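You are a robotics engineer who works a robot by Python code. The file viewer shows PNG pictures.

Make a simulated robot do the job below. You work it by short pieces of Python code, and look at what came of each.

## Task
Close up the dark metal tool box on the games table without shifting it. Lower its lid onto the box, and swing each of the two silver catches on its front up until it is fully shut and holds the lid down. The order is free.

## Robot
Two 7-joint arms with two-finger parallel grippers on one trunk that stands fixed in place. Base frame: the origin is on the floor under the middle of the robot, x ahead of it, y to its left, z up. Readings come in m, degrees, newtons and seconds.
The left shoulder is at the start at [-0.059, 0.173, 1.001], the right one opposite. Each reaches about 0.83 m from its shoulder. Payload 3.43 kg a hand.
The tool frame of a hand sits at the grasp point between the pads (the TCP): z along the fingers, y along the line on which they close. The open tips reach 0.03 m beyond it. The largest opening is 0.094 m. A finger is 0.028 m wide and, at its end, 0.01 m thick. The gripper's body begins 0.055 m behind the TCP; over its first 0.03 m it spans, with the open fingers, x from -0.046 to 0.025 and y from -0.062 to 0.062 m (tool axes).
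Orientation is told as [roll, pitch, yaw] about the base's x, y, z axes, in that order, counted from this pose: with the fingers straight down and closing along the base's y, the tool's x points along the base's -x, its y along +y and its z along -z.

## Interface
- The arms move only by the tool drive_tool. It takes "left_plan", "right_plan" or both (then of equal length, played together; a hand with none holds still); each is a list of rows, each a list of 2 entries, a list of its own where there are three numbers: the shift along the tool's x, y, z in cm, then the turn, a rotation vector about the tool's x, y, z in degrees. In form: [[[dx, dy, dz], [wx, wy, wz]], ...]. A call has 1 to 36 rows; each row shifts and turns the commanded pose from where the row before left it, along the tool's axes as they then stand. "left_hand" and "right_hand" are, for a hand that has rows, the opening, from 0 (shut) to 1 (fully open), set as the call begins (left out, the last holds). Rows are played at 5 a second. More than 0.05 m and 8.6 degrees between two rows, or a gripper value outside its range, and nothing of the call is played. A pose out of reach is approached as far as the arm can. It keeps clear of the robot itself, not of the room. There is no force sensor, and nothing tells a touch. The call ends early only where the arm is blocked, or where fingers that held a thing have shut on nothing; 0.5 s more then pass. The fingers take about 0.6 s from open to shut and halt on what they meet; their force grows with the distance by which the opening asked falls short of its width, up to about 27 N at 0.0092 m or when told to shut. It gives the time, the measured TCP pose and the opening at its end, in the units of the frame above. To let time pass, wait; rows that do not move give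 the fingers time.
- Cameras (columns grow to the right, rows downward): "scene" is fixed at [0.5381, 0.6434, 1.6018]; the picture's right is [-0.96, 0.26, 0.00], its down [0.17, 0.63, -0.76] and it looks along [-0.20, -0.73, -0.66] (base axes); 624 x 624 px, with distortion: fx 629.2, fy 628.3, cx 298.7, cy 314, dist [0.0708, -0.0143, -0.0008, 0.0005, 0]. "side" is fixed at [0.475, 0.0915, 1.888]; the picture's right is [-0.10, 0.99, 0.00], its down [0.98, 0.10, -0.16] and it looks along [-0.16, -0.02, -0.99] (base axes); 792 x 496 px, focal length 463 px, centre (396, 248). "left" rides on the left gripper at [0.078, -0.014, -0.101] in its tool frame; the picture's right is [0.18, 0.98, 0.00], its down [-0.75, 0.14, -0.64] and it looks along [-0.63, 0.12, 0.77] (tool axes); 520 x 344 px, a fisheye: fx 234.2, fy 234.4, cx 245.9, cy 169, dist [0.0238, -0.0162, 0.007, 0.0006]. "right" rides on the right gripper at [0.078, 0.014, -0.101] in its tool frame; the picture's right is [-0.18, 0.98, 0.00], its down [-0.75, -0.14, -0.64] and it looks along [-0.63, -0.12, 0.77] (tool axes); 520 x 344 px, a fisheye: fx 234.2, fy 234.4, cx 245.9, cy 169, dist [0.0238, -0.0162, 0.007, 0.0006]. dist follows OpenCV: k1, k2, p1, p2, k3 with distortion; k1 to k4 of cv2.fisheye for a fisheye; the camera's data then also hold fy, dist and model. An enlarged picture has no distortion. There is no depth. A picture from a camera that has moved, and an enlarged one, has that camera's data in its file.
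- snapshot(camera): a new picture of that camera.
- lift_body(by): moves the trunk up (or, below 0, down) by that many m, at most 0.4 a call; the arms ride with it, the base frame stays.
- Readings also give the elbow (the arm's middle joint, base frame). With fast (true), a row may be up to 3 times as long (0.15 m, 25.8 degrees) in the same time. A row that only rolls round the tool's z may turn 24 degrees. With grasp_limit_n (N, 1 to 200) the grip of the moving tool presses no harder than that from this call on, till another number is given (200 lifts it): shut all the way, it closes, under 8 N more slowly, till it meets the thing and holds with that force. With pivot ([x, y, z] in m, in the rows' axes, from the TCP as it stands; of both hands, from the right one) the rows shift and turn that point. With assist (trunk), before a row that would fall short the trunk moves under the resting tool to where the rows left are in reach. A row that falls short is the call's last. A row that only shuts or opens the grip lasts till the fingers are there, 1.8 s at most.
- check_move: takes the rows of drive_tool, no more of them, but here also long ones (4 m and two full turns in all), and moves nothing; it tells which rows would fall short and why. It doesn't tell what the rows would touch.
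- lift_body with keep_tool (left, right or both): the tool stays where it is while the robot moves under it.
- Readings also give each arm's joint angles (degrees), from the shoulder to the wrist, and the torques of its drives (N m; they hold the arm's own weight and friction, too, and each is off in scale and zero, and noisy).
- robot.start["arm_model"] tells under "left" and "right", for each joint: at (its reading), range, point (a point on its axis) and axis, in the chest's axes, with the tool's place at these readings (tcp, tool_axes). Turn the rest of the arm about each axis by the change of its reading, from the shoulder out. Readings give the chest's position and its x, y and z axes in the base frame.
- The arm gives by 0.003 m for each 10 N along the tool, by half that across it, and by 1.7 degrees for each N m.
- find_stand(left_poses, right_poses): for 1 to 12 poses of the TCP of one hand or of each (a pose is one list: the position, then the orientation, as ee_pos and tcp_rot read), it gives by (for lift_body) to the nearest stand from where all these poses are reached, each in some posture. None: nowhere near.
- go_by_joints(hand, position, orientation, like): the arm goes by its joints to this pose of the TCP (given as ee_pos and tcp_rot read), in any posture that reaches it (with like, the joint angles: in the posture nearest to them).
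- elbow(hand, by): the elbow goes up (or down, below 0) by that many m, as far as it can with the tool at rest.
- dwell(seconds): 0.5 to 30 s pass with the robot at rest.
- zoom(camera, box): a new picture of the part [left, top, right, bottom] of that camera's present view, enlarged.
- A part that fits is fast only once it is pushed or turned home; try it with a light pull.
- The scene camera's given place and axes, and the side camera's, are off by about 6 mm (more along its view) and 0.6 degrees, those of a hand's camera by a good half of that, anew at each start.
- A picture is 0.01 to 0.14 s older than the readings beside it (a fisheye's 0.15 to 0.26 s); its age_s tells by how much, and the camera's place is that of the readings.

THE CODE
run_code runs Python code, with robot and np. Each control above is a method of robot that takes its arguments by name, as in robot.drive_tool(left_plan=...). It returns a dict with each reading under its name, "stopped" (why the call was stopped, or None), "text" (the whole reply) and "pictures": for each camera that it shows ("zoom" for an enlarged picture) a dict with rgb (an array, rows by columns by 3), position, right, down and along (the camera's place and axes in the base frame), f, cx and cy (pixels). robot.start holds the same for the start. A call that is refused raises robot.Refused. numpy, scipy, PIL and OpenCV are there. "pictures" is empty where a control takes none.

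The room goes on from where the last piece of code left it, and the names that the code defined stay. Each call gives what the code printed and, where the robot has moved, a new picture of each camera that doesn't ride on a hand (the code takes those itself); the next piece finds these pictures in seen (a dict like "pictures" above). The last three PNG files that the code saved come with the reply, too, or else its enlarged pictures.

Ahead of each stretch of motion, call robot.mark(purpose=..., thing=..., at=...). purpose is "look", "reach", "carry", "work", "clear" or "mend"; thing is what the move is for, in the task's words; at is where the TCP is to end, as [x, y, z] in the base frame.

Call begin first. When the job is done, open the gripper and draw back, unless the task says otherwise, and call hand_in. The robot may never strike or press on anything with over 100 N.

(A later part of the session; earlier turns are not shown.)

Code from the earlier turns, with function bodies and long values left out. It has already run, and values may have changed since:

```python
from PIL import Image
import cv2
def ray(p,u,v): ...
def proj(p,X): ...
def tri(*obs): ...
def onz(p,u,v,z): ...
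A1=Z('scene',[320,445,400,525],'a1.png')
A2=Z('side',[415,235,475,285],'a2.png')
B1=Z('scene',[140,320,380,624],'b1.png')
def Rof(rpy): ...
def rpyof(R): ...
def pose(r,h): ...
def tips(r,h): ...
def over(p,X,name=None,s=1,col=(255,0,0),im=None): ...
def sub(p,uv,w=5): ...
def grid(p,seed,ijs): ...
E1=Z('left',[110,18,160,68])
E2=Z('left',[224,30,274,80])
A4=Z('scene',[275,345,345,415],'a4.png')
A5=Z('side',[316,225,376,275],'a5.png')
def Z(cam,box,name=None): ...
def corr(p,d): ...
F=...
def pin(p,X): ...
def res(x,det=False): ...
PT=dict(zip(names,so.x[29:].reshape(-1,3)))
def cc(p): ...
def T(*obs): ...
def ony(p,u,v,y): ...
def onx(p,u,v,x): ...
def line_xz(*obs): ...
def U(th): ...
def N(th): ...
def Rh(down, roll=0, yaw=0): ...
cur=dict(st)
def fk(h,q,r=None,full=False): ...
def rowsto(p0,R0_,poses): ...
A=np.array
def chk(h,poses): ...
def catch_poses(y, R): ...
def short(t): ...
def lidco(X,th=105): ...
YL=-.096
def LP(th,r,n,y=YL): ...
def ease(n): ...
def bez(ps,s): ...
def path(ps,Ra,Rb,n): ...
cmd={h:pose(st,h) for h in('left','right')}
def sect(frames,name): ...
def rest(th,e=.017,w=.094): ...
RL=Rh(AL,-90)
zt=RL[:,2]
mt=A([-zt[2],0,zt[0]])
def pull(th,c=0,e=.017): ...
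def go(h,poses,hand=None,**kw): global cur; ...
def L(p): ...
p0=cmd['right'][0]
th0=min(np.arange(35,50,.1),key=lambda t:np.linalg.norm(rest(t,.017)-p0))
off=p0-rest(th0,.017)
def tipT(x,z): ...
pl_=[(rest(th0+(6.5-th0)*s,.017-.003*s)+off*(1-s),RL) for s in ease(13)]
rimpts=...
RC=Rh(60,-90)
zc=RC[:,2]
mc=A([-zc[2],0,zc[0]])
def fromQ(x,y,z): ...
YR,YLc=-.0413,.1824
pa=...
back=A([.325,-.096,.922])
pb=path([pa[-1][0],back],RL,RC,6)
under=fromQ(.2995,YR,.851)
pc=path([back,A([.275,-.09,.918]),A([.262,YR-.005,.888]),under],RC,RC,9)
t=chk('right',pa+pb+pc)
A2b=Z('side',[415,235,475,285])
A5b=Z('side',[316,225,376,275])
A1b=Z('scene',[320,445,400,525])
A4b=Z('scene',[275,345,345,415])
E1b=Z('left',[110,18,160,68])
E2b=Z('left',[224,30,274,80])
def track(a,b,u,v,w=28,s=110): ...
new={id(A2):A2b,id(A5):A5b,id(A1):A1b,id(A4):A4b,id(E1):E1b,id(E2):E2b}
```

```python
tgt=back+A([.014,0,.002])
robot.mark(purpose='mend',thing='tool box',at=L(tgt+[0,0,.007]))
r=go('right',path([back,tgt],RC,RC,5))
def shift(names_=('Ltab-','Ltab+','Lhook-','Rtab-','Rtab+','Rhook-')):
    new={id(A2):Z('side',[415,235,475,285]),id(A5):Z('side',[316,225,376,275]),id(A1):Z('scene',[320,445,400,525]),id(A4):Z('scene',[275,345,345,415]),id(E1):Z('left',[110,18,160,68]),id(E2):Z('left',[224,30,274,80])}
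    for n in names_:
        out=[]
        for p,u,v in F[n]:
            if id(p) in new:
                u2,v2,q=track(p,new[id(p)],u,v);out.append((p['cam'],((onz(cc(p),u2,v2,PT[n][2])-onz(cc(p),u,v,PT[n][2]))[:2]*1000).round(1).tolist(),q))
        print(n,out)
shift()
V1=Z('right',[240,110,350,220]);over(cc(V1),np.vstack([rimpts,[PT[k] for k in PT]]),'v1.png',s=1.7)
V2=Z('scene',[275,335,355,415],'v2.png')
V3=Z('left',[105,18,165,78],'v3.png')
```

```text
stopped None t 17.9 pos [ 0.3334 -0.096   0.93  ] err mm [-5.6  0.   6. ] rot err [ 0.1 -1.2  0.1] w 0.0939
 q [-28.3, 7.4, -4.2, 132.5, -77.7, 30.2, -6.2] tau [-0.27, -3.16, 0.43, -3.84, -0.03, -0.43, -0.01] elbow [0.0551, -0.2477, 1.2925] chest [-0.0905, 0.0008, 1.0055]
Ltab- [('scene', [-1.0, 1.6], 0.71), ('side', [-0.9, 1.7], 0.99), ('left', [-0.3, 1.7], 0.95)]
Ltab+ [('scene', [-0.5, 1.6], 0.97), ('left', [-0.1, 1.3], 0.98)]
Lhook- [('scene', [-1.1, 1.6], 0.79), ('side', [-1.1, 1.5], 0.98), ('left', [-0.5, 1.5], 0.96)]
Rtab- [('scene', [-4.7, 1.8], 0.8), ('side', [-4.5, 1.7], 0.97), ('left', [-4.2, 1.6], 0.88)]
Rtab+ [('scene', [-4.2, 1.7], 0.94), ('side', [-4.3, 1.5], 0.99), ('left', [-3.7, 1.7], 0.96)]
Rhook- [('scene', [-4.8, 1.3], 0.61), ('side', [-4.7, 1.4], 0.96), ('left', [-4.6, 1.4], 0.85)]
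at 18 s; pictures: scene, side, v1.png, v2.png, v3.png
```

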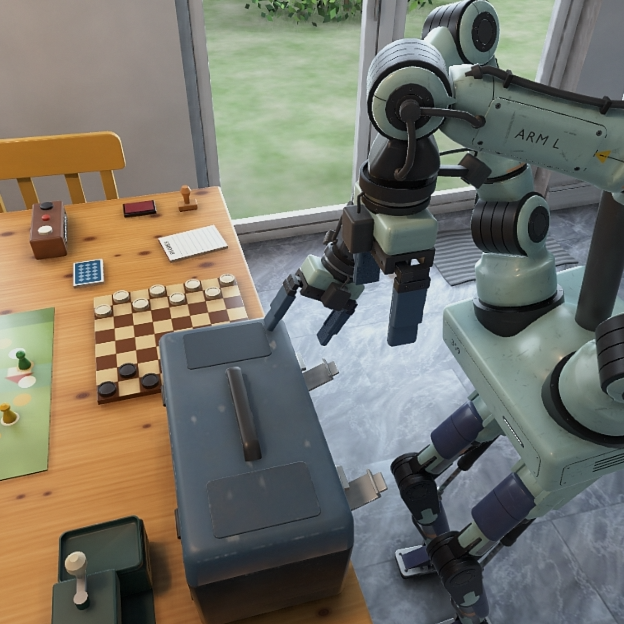

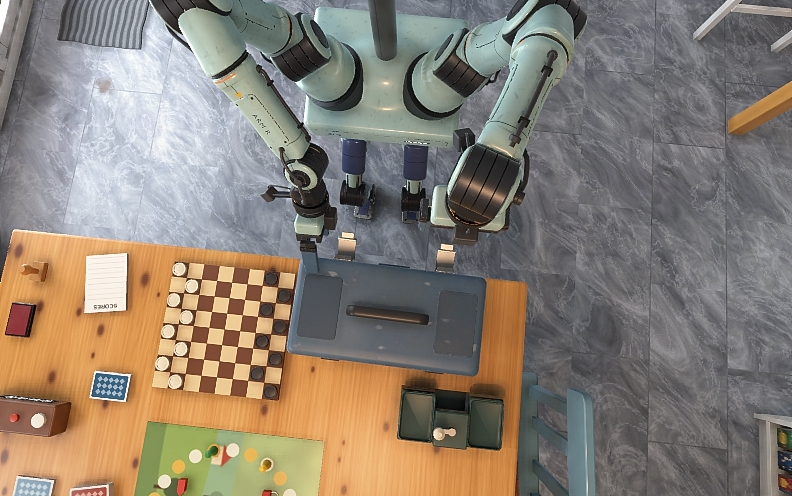

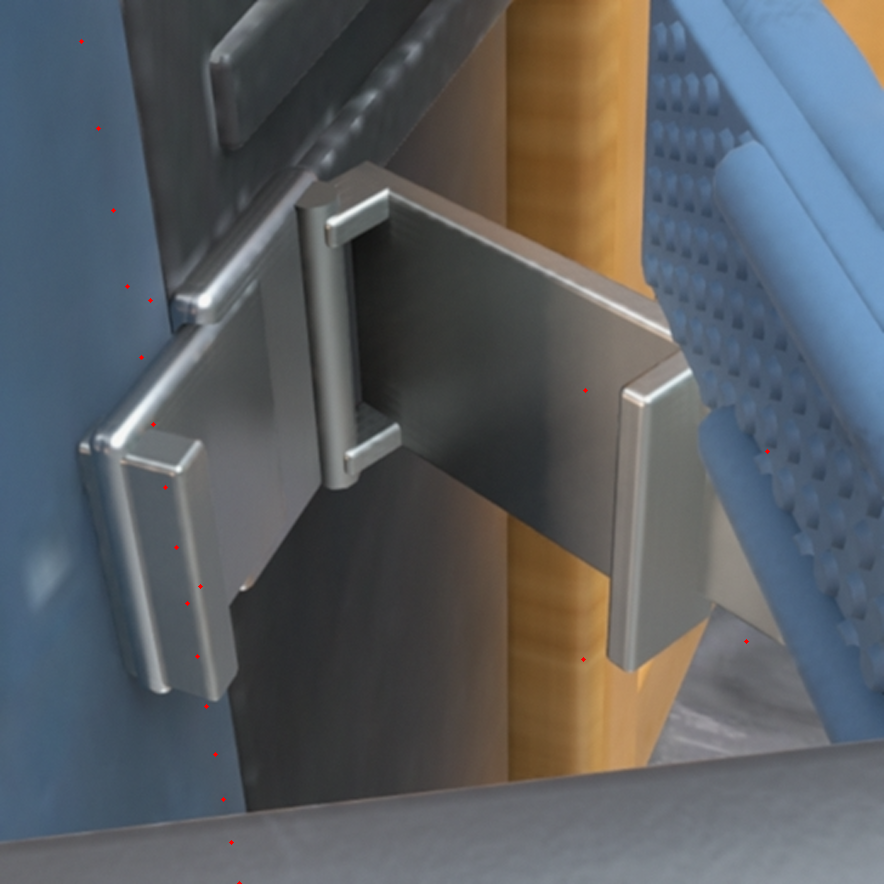

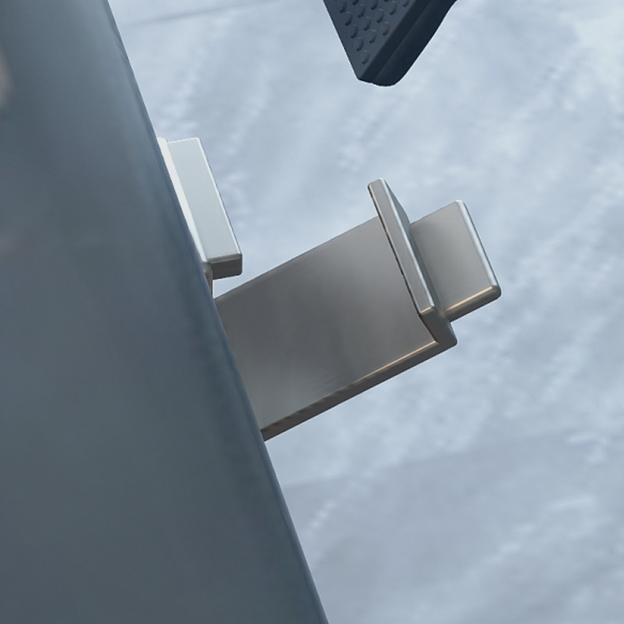

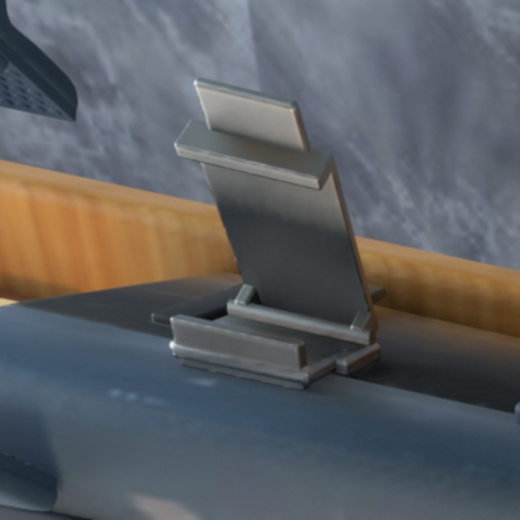

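```python
print('ridge',T((V2,197,139),(V3,173,319),(V1,182/1.7,470/1.7)),T((V2,240,255),(V3,301,343),(V1,215/1.7,697/1.7)))
print('pivot',T((V3,229,308),(V1,315/1.7,195/1.7)))
print('hook',T((V1,633/1.7,397/1.7),(V3,178,149),(V2,377,183)))
yy=-.0598
for n,(u,v) in dict(outer0=(368,162),outer1=(652,301),inner0=(388,190),inner1=(668,337),hooktop=(633,392)).items():print(n,ony(V1,u/1.7,v/1.7,yy))
c0=cmd['right'][0]
pm=[(c0+A(d),RC) for d in ([.0015,0,0],[.003,0,0],[.004,0,0])]
robot.mark(purpose='mend',thing='tool box',at=L(pm[-1][0]+[-.005,0,.006]))
r=go('right',pm)
up=A([.318,-.096,.944])
pl_=path([pm[-1][0],A([.334,-.096,.942]),up],RC,RC,5)
robot.mark(purpose='clear',thing='lid of the tool box',at=L(up))
r=go('right',pl_)
shift()
V1=Z('right',[130,30,370,270],'v1.png')
V2=Z('scene',[180,480,380,624],'v2.png')
```

```text
ridge (array([ 0.3513, -0.0589,  0.8935]), [0.0003, 0.0004, 0.0002]) (array([ 0.3517, -0.0238,  0.8933]), [0.0007, 0.001, 0.0007])
pivot (array([ 0.3566, -0.064 ,  0.8489]), [0.0003, 0.0003])
hook (array([ 0.3121, -0.06  ,  0.8699]), [0.0006, 0.0001, 0.0007])
outer0 [ 0.3562 -0.0598  0.8342]
outer1 [ 0.3158 -0.0598  0.8533]
inner0 [ 0.3513 -0.0598  0.8396]
inner1 [ 0.3125 -0.0598  0.8589]
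hooktop [ 0.3131 -0.0598  0.8686]
stopped None t 18.7 pos [ 0.3385 -0.0966  0.9308] err mm [-4.5 -0.6  6.8] rot err [ 0.1 -1.2 -0.1] w 0.0939
 q [-28.2, 8.0, -4.2, 131.6, -77.1, 30.3, -6.8] tau [-0.76, -3.41, 0.76, -3.69, -0.05, -0.75, -0.08] elbow [0.0555, -0.2479, 1.2949] chest [-0.0902, 0.0007, 1.0055]
stopped None t 20.1 pos [ 0.3162 -0.0948  0.9444] err mm [-1.8  1.2  0.4] rot err [0.3 0.1 0. ] w 0.094
 q [-29.0, 3.6, -2.4, 134.0, -70.9, 32.9, -11.5] tau [-2.7, -7.55, 2.48, -4.81, -0.31, -0.07, -0.01] elbow [0.036, -0.2594, 1.2993] chest [-0.0882, -0.0002, 1.0052]
Ltab- [('scene', [0.4, 0.1], 0.75), ('side', [0.4, 0.3], 1.0), ('left', [0.3, 0.2], 0.98)]
Ltab+ [('scene', [0.7, 0.2], 0.96), ('left', [0.5, 0.1], 0.99)]
Lhook- [('scene', [0.3, 0.3], 0.82), ('side', [0.4, 0.3], 0.98), ('left', [0.3, 0.2], 0.97)]
Rtab- [('scene', [-0.9, 0.2], 0.86), ('side', [-0.9, 0.1], 0.99), ('left', [-1.0, 0.3], 0.96)]
Rtab+ [('scene', [-0.9, 0.2], 0.95), ('side', [-0.7, 0.2], 0.99), ('left', [-0.8, 0.1], 0.98)]
Rhook- [('scene', [-1.0, 0.0], 0.79), ('side', [-0.9, 0.1], 0.98), ('left', [-1.3, 0.0], 0.92)]
at 20 s; pictures: scene, side, v1.png, v2.png
```

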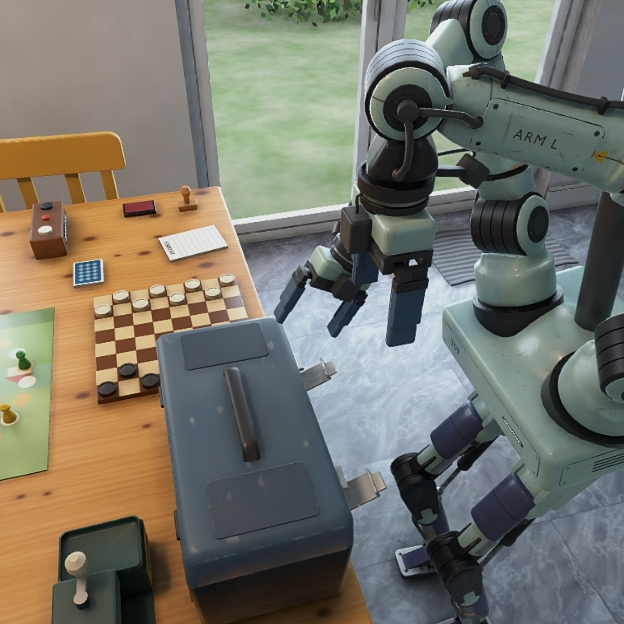

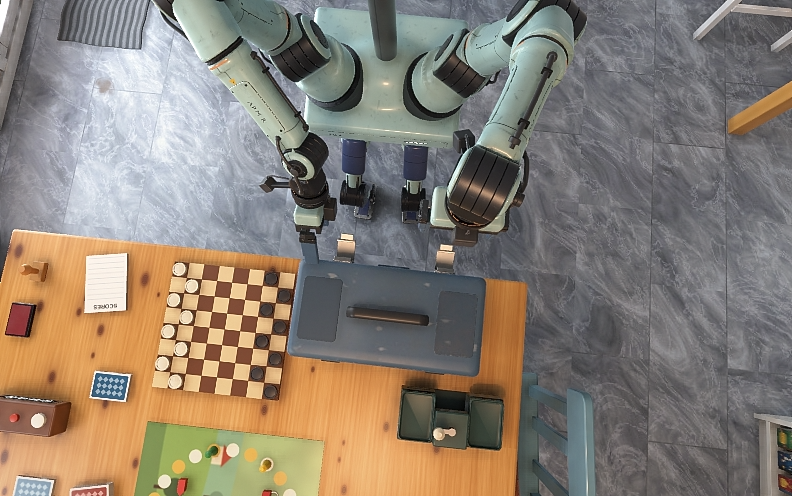

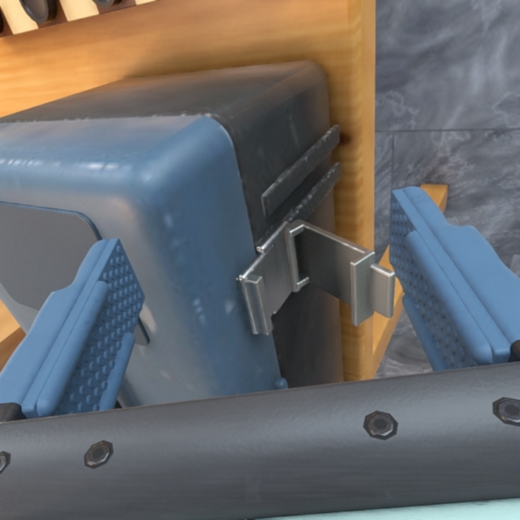

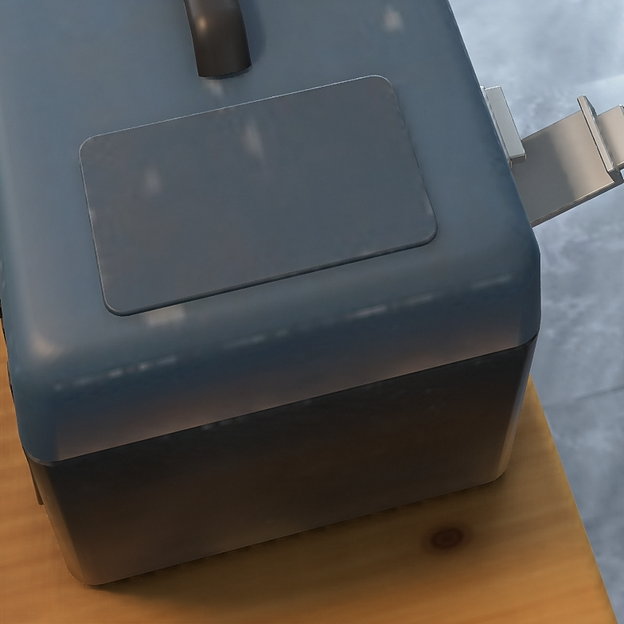

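```python
def handpts(w):
    pts=[]
    for sg in(-1,1):
        for u in np.arange(0,.086,.004):
            t=.0105 if u<.02 else .016
            for x in(-.014,0,.014):
                for a in(0,t):pts.append([x,sg*(w/2+a),.03-u])
    for x in np.linspace(-.05,.03,5):
        for y in np.linspace(-.065,.065,9):
            for z in(-.055,-.085,-.11):pts.append([x,y,z])
    for dx in(-.02,.02):
        for dy in(-.02,.02):pts.append([.078+dx,.014+dy,-.085])
    return A(pts)
def sdbox(X,lo,hi):
    q=np.maximum(A(lo)-X,X-A(hi));return np.linalg.norm(np.maximum(q,0),axis=1)+np.minimum(q.max(1),0)
PIV={'R':A([.360,YR,.849]),'L':A([.3608,YLc,.849])}
def do_(phi):f=np.radians(phi);return A([-np.cos(f),0,np.sin(f)]),A([-np.sin(f),0,-np.cos(f)])
def clear(p,R,w,phis):
    X=handpts(w)@R.T+p;o={'box':sdbox(X,[.3665,-.13,.75],[.58,.272,.928]).min(),'bar':sdbox(X,[.358,.033,.872],[.37,.11,.885]).min()}
    for k,phi in phis.items():
        d,n=do_(phi);Y=X-PIV[k];Y=np.stack([Y@d,Y[:,1],Y@n],1)
        o[k]=min(sdbox(Y,[-.006,-.02,0],[.051,.02,.0115]).min(),sdbox(Y,[.05,-.014,.008],[.063,.014,.0115]).min())
    return o
def minclear(p0,poses,ws,phis):
    out={};prev=p0
    for i,(p,R) in enumerate(poses):
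        for s in(.33,.66,1):
            for w in ws(i):
                for k,v in clear(prev+(p-prev)*s,R,w,phis).items():out[k]=min(out.get(k,9),round(float(v),4))
        prev=p
    return out
def Qof(k,phi):
    d,n=do_(phi)
    if phi<=60:return PIV[k]+.063*d+.0115*n+.013*zc
    f=(phi-60)/30;return PIV[k]+(.050-.005*f)*d+(.0115-.0018*f)*n
under=fromQ(*(Qof('R',25)-.005*mc))
pc=path([up,A([.28,-.085,.945]),A([.255,YR,.90]),under],RC,RC,10)
mcq=minclear(up,pc,lambda i:(0,.03,.06,.094) if i<4 else (0,.04) if i<6 else (0,),{'R':25,'L':25});print(mcq)
sw=[(fromQ(*Qof('R',25+65*s)),RC) for s in ease(13)]
print(minclear(under,sw,lambda i:(0,),{}))
t=chk('right',pc+sw);print(t)
if t.startswith('every') and min(mcq.values())>.003:
    robot.mark(purpose='reach',thing='right silver catch',at=L(under))
    r=go('right',pc,0.0)
    V1=Z('right',[170,50,330,210]);over(cc(V1),tips(cur,'right'),'v1.png',s=1.7)
    V2=Z('scene',[280,320,380,420],'v2.png')
```

```text
{'box': 0.0099, 'bar': 0.0857, 'R': 0.0036, 'L': 0.1713}
{'box': 0.0158, 'bar': 0.0614}
every row is in reach
stopped None t 22.4 pos [ 0.2746 -0.0417  0.8728] err mm [-2.  -0.4  0.4] rot err [0.3 0.1 0. ] w 0.0
 q [-33.6, 17.0, 0.9, 141.9, -97.1, 35.3, 27.6] tau [-2.61, -7.96, 1.93, -3.9, -0.47, 0.22, 0.09] elbow [0.0922, -0.207, 1.2861] chest [-0.0881, -0.0002, 1.0052]
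at 22 s; pictures: scene, side, v1.png, v2.png
```

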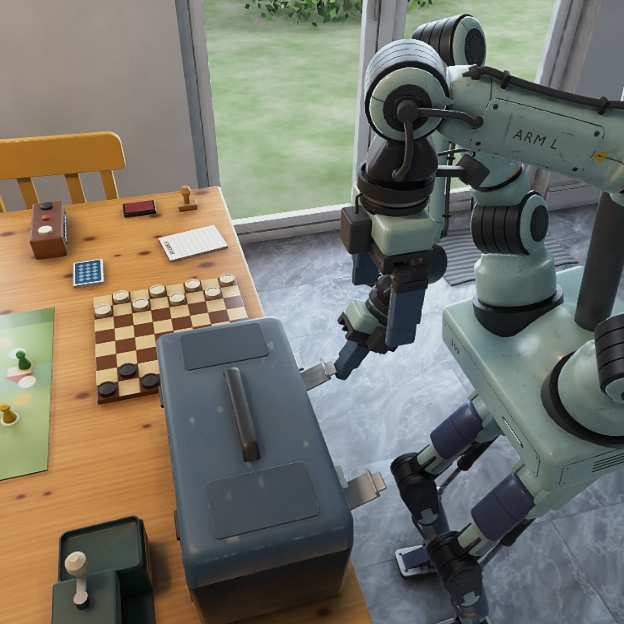

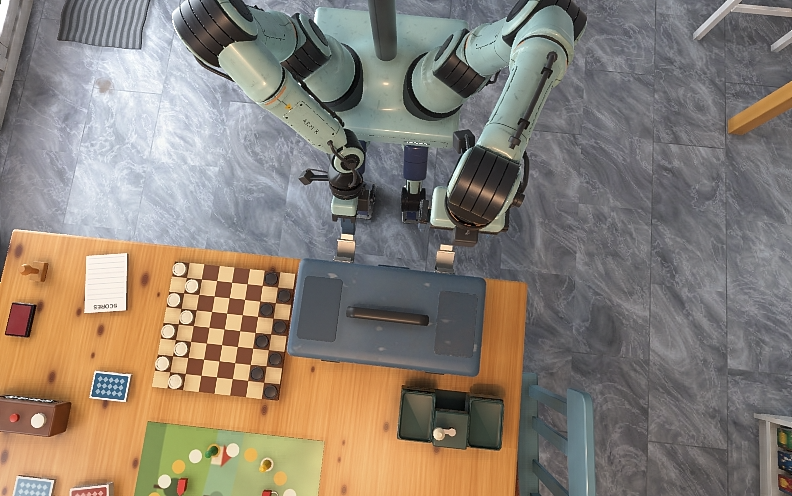

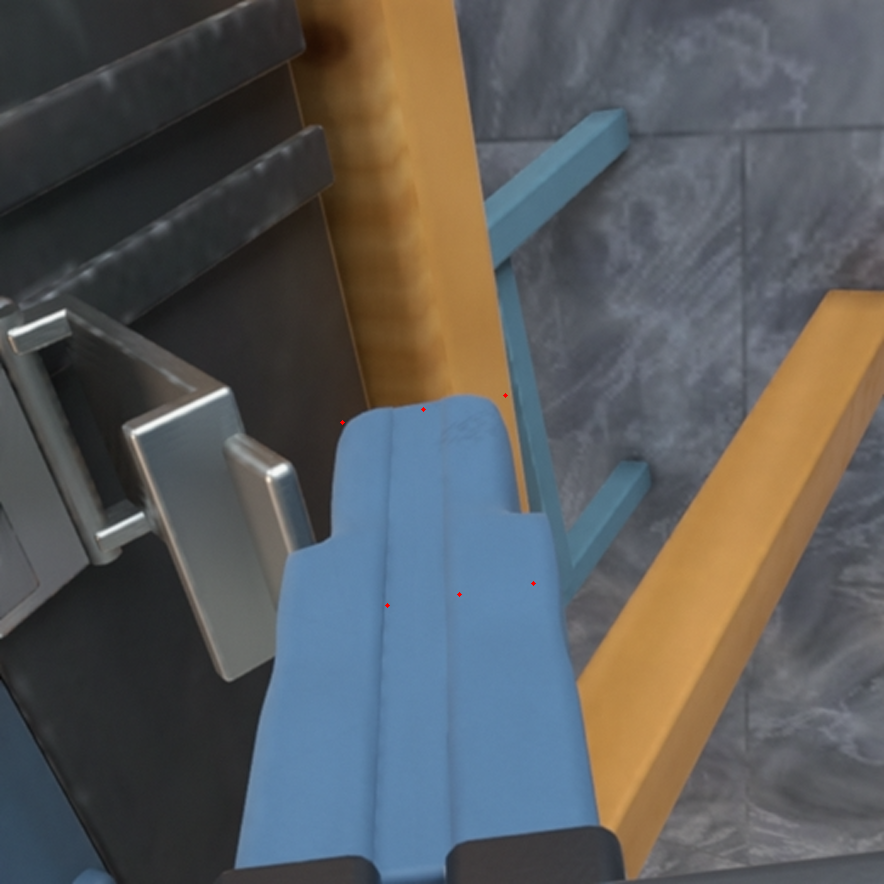

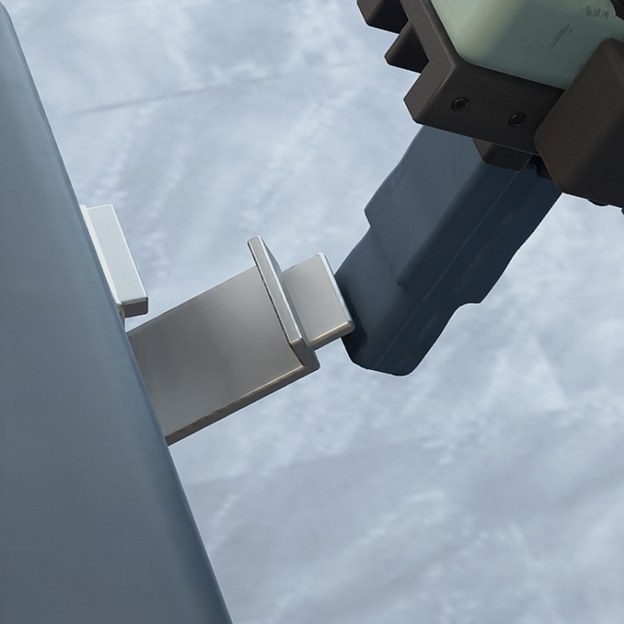

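```python
OFF=A([.002,0,0])
ss=ease(13)
sw=[(fromQ(*Qof('R',25+65*s))+OFF-(.007*mc)*max(0,1-(i+1)/3),RC) for i,s in enumerate(ss)]
robot.mark(purpose='work',thing='right silver catch',at=L(sw[-1][0]))
r=go('right',sw)
V1=Z('right',[170,50,330,210]);over(cc(V1),np.vstack([tips(cur,'right'),rimpts]),'v1.png',s=1.7)
V2=Z('scene',[265,325,345,405],'v2.png')
V3=Z('left',[105,18,165,78],'v3.png')
```

```text
stopped None t 25.1 pos [ 0.3252 -0.0413  0.9147] err mm [-3.4  0.  -0.3] rot err [0.3 0.2 0.2] w 0.0
 q [-31.4, 14.5, 1.1, 130.6, -78.5, 34.8, 3.0] tau [-1.98, -8.96, 1.54, -6.33, -0.86, 0.06, 0.03] elbow [0.08, -0.2202, 1.29] chest [-0.0887, -0.0002, 1.0051]
at 25 s; pictures: scene, side, v1.png, v2.png, v3.png
```

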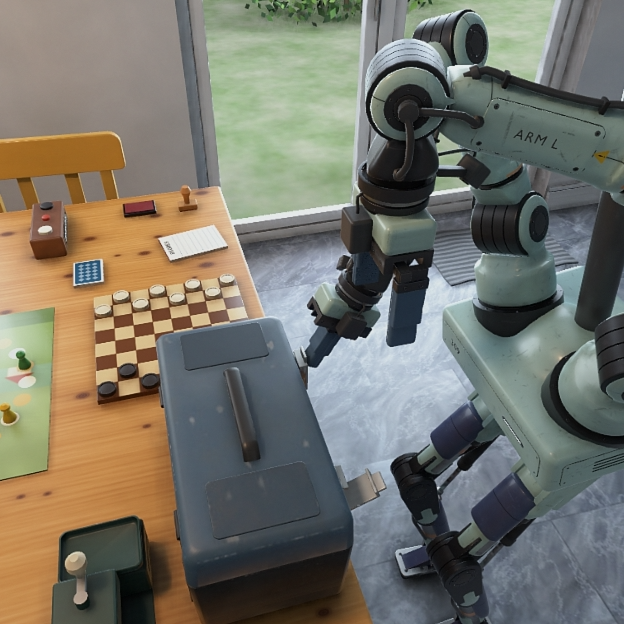

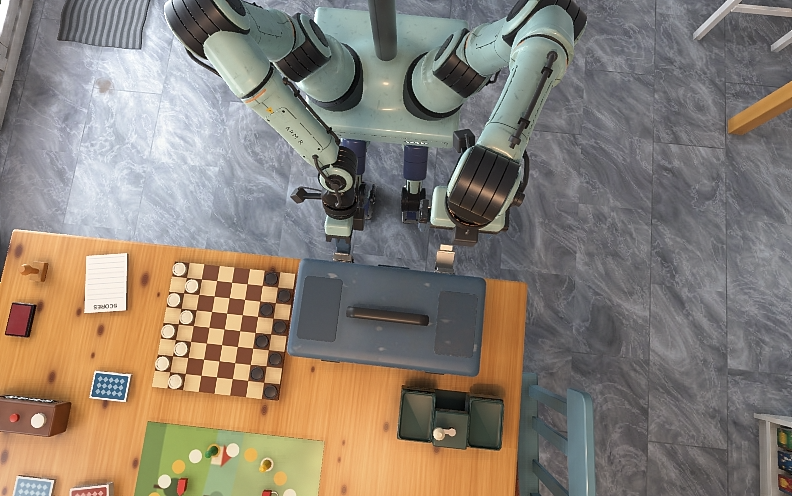

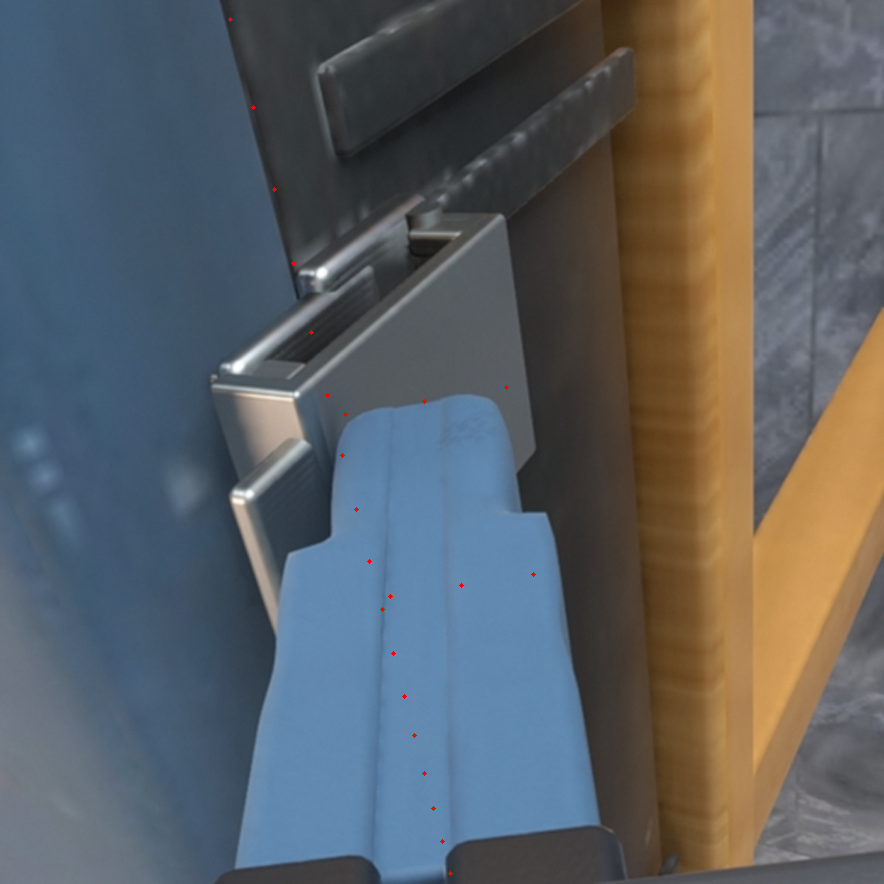

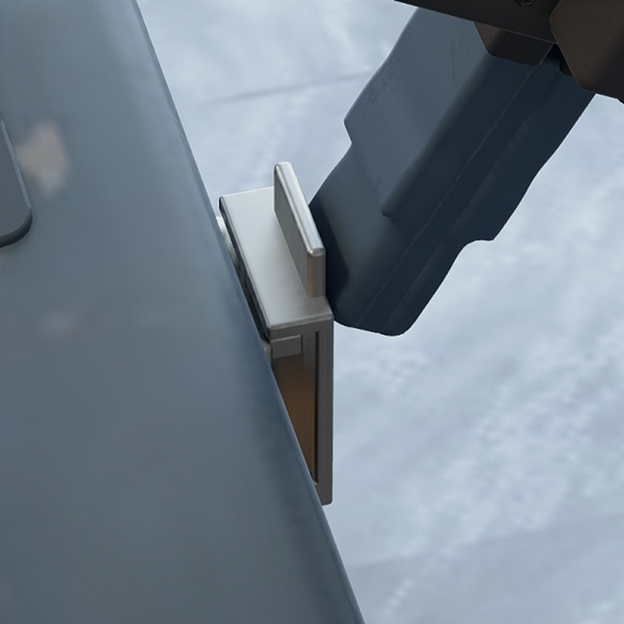

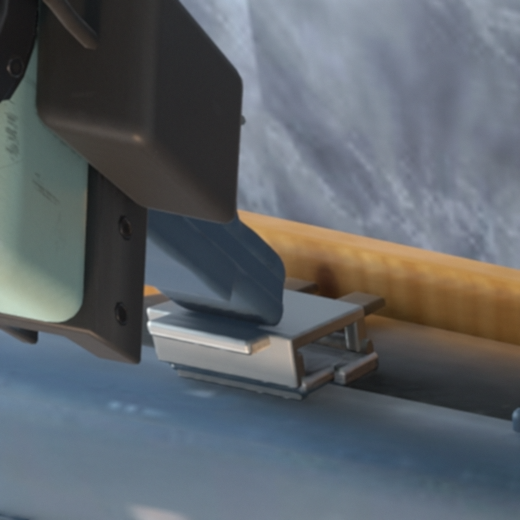

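```python
def ang(a,b):d=a-b;return round(float(np.degrees(np.arctan2(d[2],-d[0]))),1)
a,b=ony(V2,333,318,-.0213),ony(V2,332,502,-.0213);print(a,b,ang(a,b))
a,b=ony(V1,297/1.7,394/1.7,-.0613),ony(V1,503/1.7,215/1.7,-.0613);print(a,b,ang(a,b))
a,b=ony(V3,293,340,-.0213),ony(V3,363,308,-.0213);print(a,b,ang(a,b))
a,b=ony(V1,342/1.7,154/1.7,-.074),ony(V1,585/1.7,0/1.7,-.074);print('rib',a,b,ang(a,b))
shift(('Ltab-','Ltab+'))
V2=Z('scene',[285,345,325,390],'v2.png')
V1=Z('right',[195,85,275,165],'v1.png')
```

```text
[ 0.3491 -0.0213  0.9003] [ 0.3491 -0.0213  0.8463] 90.0
[ 0.3496 -0.0613  0.9002] [ 0.3498 -0.0613  0.8459] 89.8
[ 0.3496 -0.0213  0.9016] [ 0.3496 -0.0213  0.8487] 90.0
rib [ 0.3676 -0.074   0.8571] [ 0.3653 -0.074   0.7777] 91.7
Ltab- [('scene', [0.4, 0.1], 0.76), ('side', [0.4, 0.3], 1.0), ('left', [0.3, 0.1], 0.97)]
Ltab+ [('scene', [0.7, 0.2], 0.96), ('left', [0.5, -0.1], 0.99)]
at 25 s; pictures: v2.png, v1.png
```

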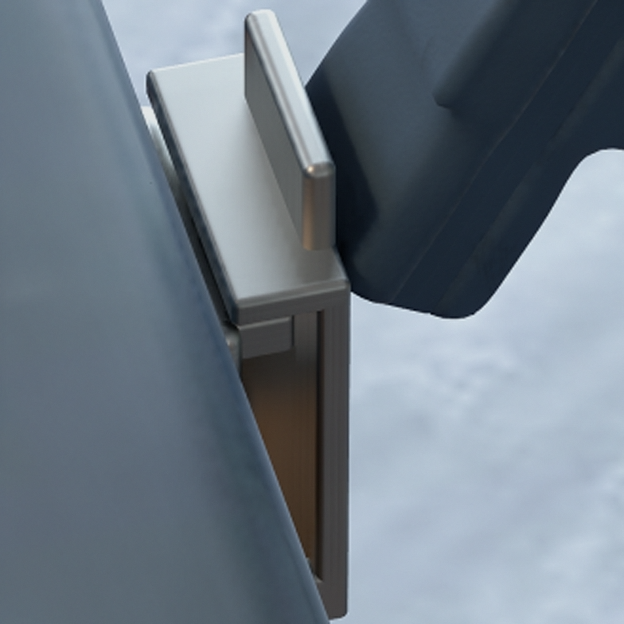

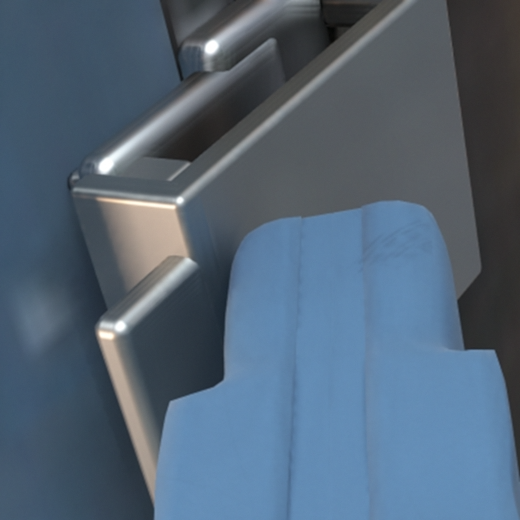

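```python
c0=cmd['right'][0]
PIV['L']=A([.3608,YLc,.849])
underL=fromQ(*(Qof('L',25)-.005*mc))
pc=path([c0,c0+A([-.04,.005,0]),underL+A([-.03,-.02,.008]),underL],RC,RC,14)
mcq=minclear(c0,pc,lambda i:(0,),{'L':25});print(mcq,minclear(pc[1][0],pc[2:],lambda i:(0,),{'R':90}))
sw=[(fromQ(*Qof('L',25+65*s))+OFF-(.007*mc)*max(0,1-(i+1)/3),RC) for i,s in enumerate(ss)]
t=chk('right',pc+sw);print(t)
if t.startswith('every') and min(mcq.values())>.003:
    robot.mark(purpose='reach',thing='left silver catch',at=L(underL))
    r=go('right',pc)
    V1=Z('right',[170,50,330,210]);over(cc(V1),tips(cur,'right'),'v1.png',s=1.7)
    V2=Z('scene',[320,425,430,535],'v2.png')
    V3=Z('scene',[285,345,325,390],'v3.png')
```

```text
{'box': 0.0143, 'bar': 0.0419, 'L': 0.0046} {'box': 0.0229, 'bar': 0.0419, 'R': 0.0049}
every row is in reach
stopped None t 28.3 pos [0.2753 0.1828 0.8723] err mm [-2.1  0.4 -0.1] rot err [0.2 0.1 0.1] w 0.0
 q [-50.6, 45.6, 10.3, 107.0, -74.5, 51.5, 22.0] tau [-4.2, -13.04, 2.49, -4.68, -0.61, 0.11, 0.06] elbow [0.1341, -0.0548, 1.2284] chest [-0.0881, -0.0002, 1.0052]
at 28 s; pictures: scene, side, v1.png, v2.png, v3.png
```

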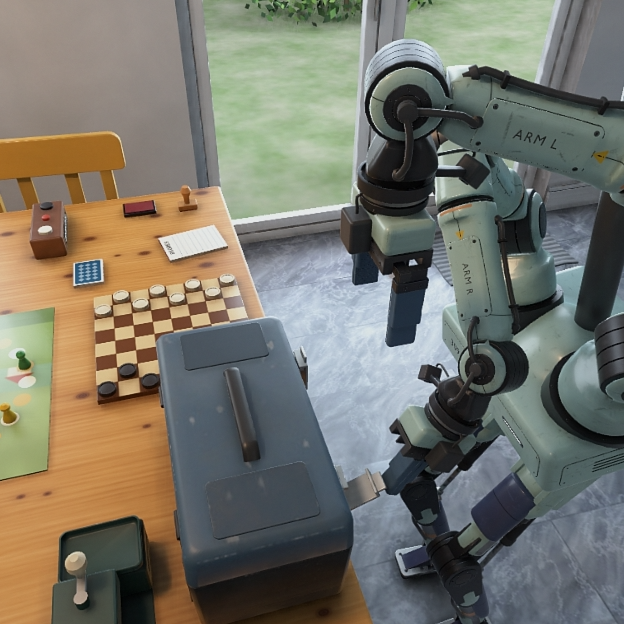

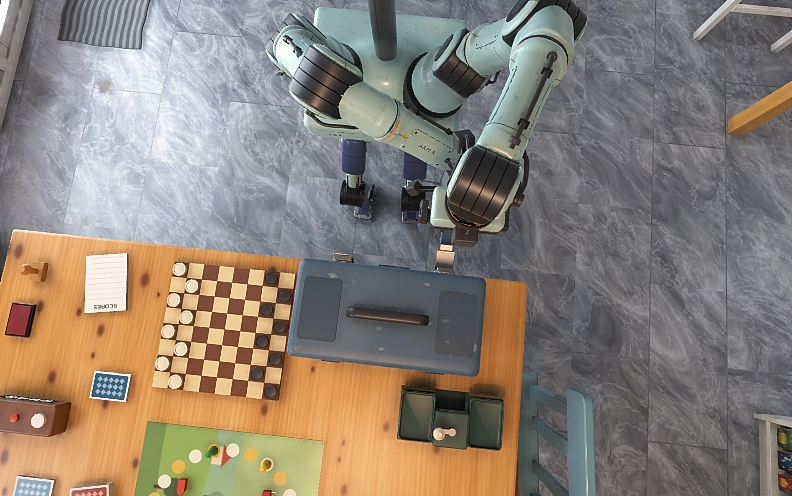

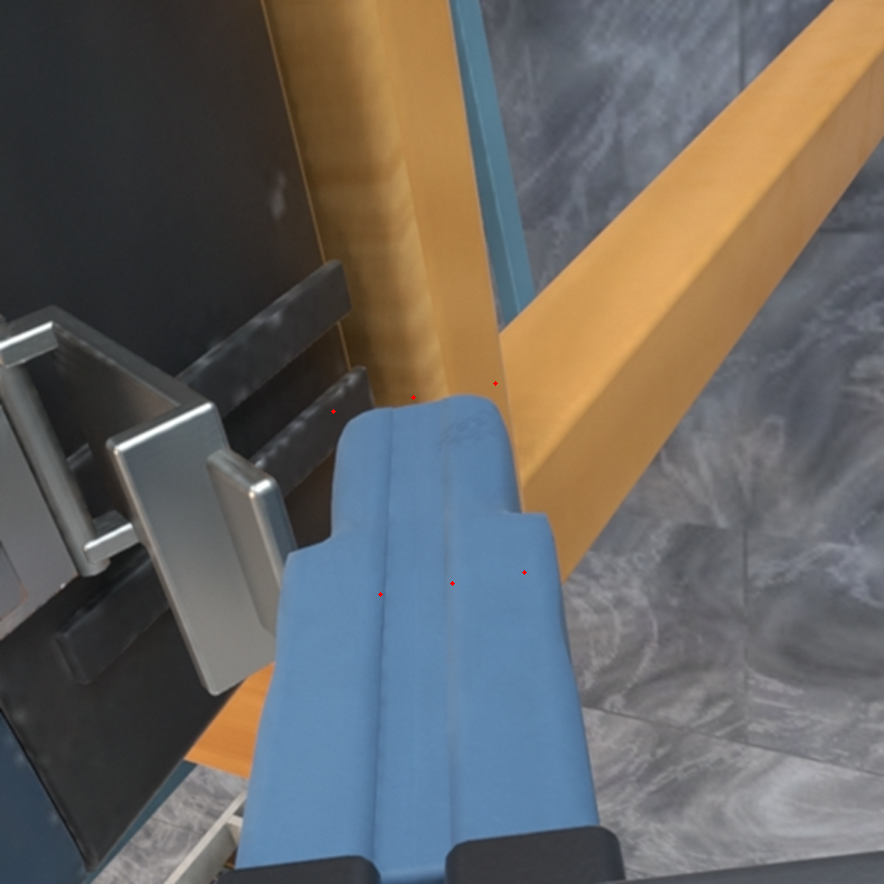

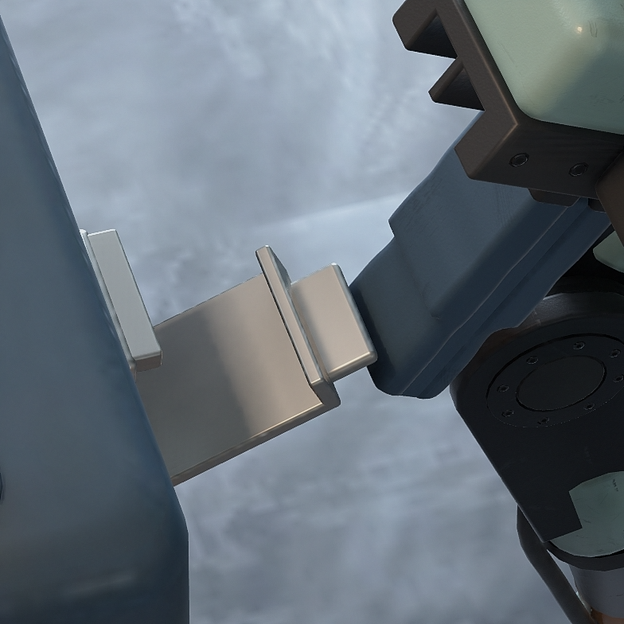

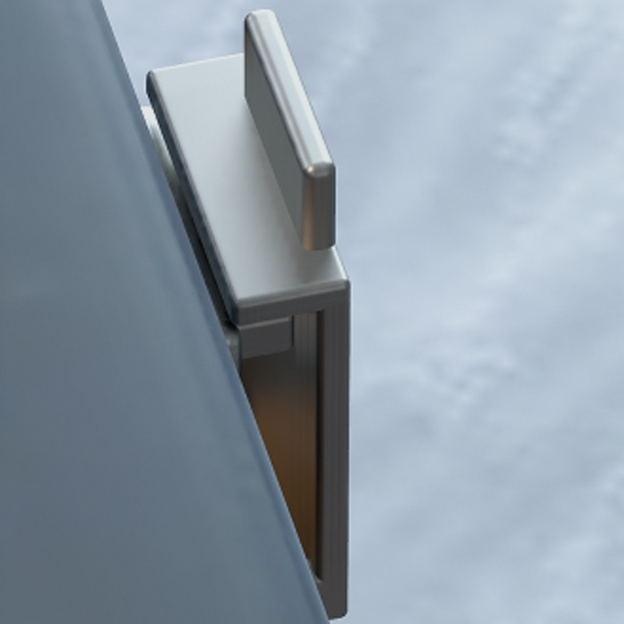

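```python
sw=[(p+A([0,0,.001]),R) for p,R in sw]
robot.mark(purpose='work',thing='left silver catch',at=L(sw[-1][0]))
r=go('right',sw)
V1=Z('right',[170,50,330,210]);over(cc(V1),np.vstack([tips(cur,'right'),rimpts]),'v1.png',s=1.7)
V2=Z('scene',[315,452,375,512],'v2.png')
```

```text
stopped None t 31.1 pos [0.3249 0.182  0.9165] err mm [-4.5 -0.4  0.5] rot err [0.2 0.1 0.1] w 0.0
 q [-46.4, 43.7, 11.8, 97.3, -68.3, 54.6, 7.2] tau [-3.91, -14.02, 2.38, -5.94, -0.84, 0.02, 0.07] elbow [0.1432, -0.0706, 1.2336] chest [-0.0884, -0.0002, 1.0052]
at 31 s; pictures: scene, side, v1.png, v2.png
```

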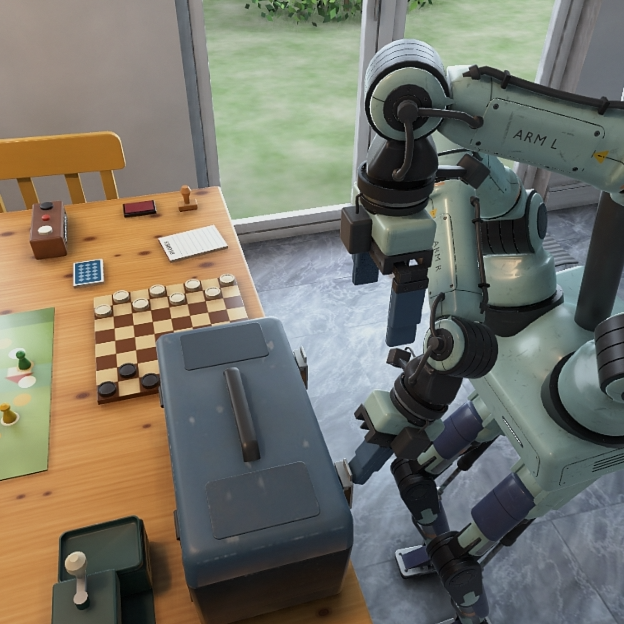

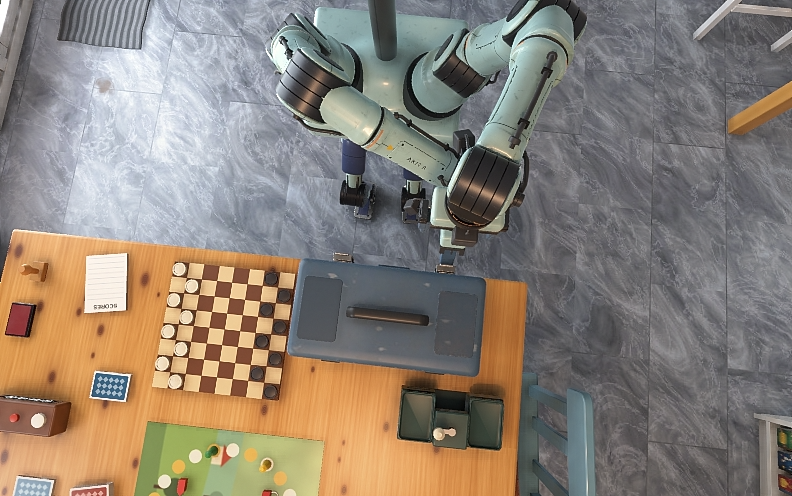

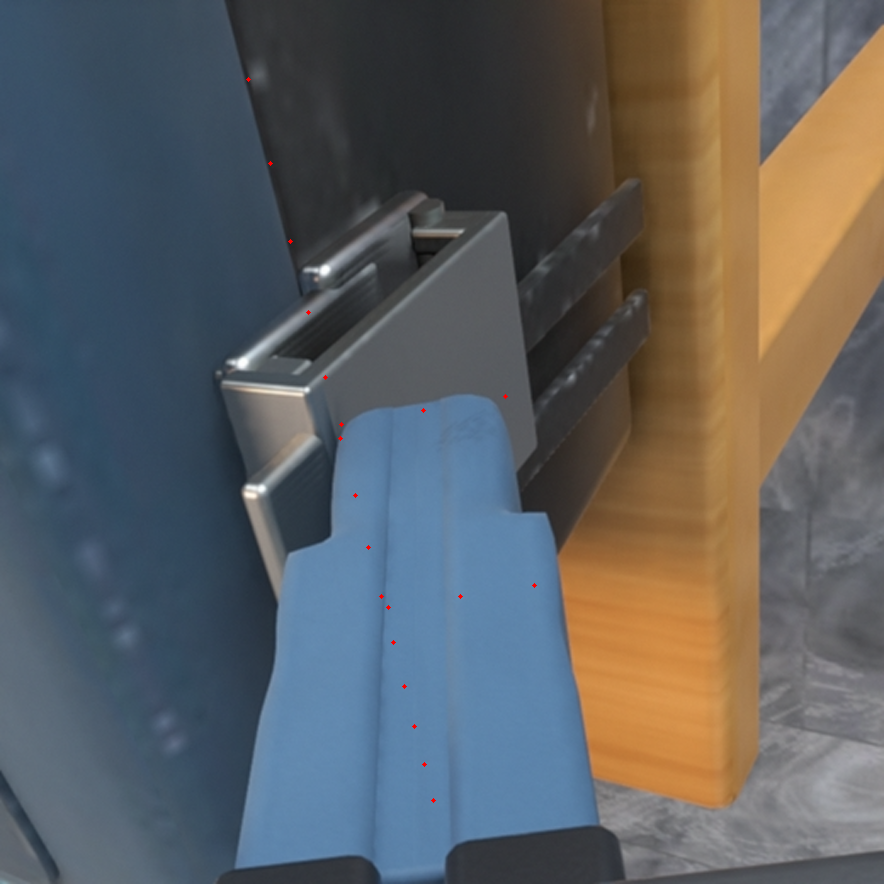

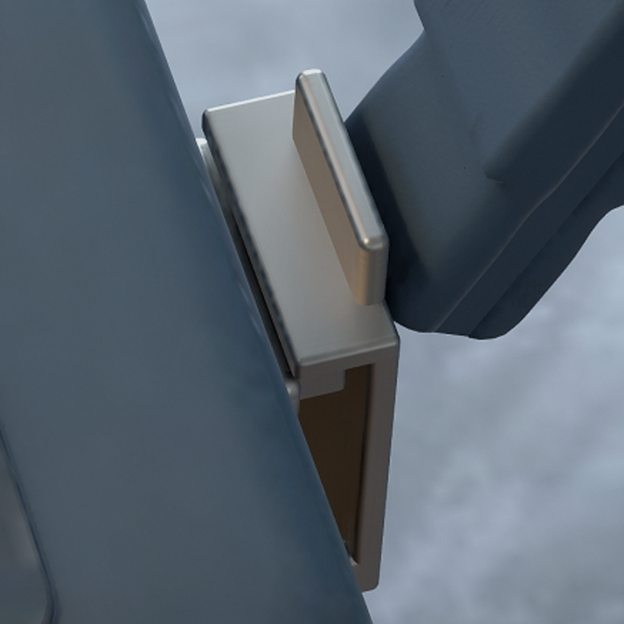

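```python
a,b=ony(V2,399,342,.2025),ony(V2,378,585,.2025);print(a,b,ang(a,b))
a,b=ony(V1,307/1.7,390/1.7,.1625),ony(V1,506/1.7,213/1.7,.1625);print(a,b,ang(a,b))
def edge_ang(p,y,v0,v1,u0,u1):
    g=cv2.cvtColor(p['rgb'],cv2.COLOR_RGB2GRAY).astype(float);P=[]
    for v in range(v0,v1,4):
        d=np.diff(cv2.GaussianBlur(g,(0,0),1)[v,u0:u1]);k=int(np.argmax(d));w=np.clip(d[max(k-3,0):k+4],0,None)
        u=u0+max(k-3,0)+.5+(w*np.arange(len(w))).sum()/w.sum();o,dd=ray(cc(p),u,v);P.append(o+dd*(y-o[1])/dd[1])
    P=A(P);c=np.polyfit(P[:,2]-.9,P[:,0],1);return round(90+float(np.degrees(np.arctan(c[0]))),2),round(float(c[1]),4)
print('left',edge_ang(V2,.2025,355,575,372,420),'right',edge_ang(V3,-.0213,300,600,338,370))
```

```text
[0.3501 0.2025 0.9008] [0.3501 0.2025 0.8467] 90.0
[0.3504 0.1625 0.8978] [0.3512 0.1625 0.8435] 89.2
left (89.91, 0.35) right (89.91, 0.3491)
at 31 s; pictures: none, as the robot has not moved
```

```python
c0=cmd['right'][0];m1=A([.288,.160,.945]);m2=A([.262,.08,1.0])
pa=[(c0+(m1-c0)*s,RC) for s in(.1,.35,.67,1)]
pb=[(bez([m1,m1+.5*(m1-c0),m2],s),RC) for s in(.2,.45,.7,.9,1)]
q1=minclear(m1,pb,lambda i:(0,.05,.094),{'L':90,'R':90});q0=clear(m1,RC,.094,{'L':90});print(q1,q0)
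t=chk('right',pa+pb);print(t)
if t.startswith('every') and min(q1.values())>.01 and min(q0.values())>.01:
    robot.mark(purpose='clear',thing='tool box',at=L(m2))
    r=go('right',pa);r=go('right',pb,1.0)
V2=Z('scene',[315,452,375,512]);V3=Z('scene',[285,345,325,390])
print('left',edge_ang(V2,.2025,355,575,372,420),'right',edge_ang(V3,-.0213,300,600,338,370))
Image.fromarray(np.hstack([V2['rgb'],V3['rgb']])).save('v2.png')
Bn=Z('scene',[140,320,380,624]);Image.fromarray(np.hstack([B1['rgb'],Bn['rgb']])).save('v3.png')
print('box foot corner px',track(B1,Bn,480,560,w=20,s=20))
s=robot.snapshot(camera='right');Image.fromarray(s['pictures']['right']['rgb']).resize((1040,688),Image.LANCZOS).save('v1.png')
```

```text
{'box': 0.0274, 'bar': 0.0691, 'L': 0.0325, 'R': 0.1293} {'box': np.float64(0.024054308459730275), 'bar': np.float64(0.06934595438433595), 'L': np.float64(0.031028182654163215)}
every row is in reach
stopped None t 32.5 pos [0.2864 0.1597 0.9454] err mm [-1.6 -0.3  0.4] rot err [ 0.2  0.  -0. ] w 0.0
 q [-48.4, 35.8, 13.3, 106.3, -66.5, 56.2, 10.1] tau [-4.37, -12.63, 3.15, -4.91, -0.45, 0.2, 0.11] elbow [0.1195, -0.098, 1.2614] chest [-0.088, -0.0001, 1.0052]
stopped None t 34.0 pos [0.26   0.0803 1.0001] err mm [-2.   0.3  0.1] rot err [-0.3  0.1  0.3] w 0.0937
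 q [-45.2, 17.9, 15.5, 118.8, -60.2, 57.1, 3.2] tau [-2.7, -9.32, 2.39, -5.15, -0.49, 0.15, 0.02] elbow [0.0732, -0.182, 1.2975] chest [-0.0882, -0.0002, 1.0052]
left (89.91, 0.35) right (89.89, 0.3491)
box foot corner px (478, 560, 0.99)
at 34 s; pictures: scene, side, v2.png, v3.png, v1.png
```

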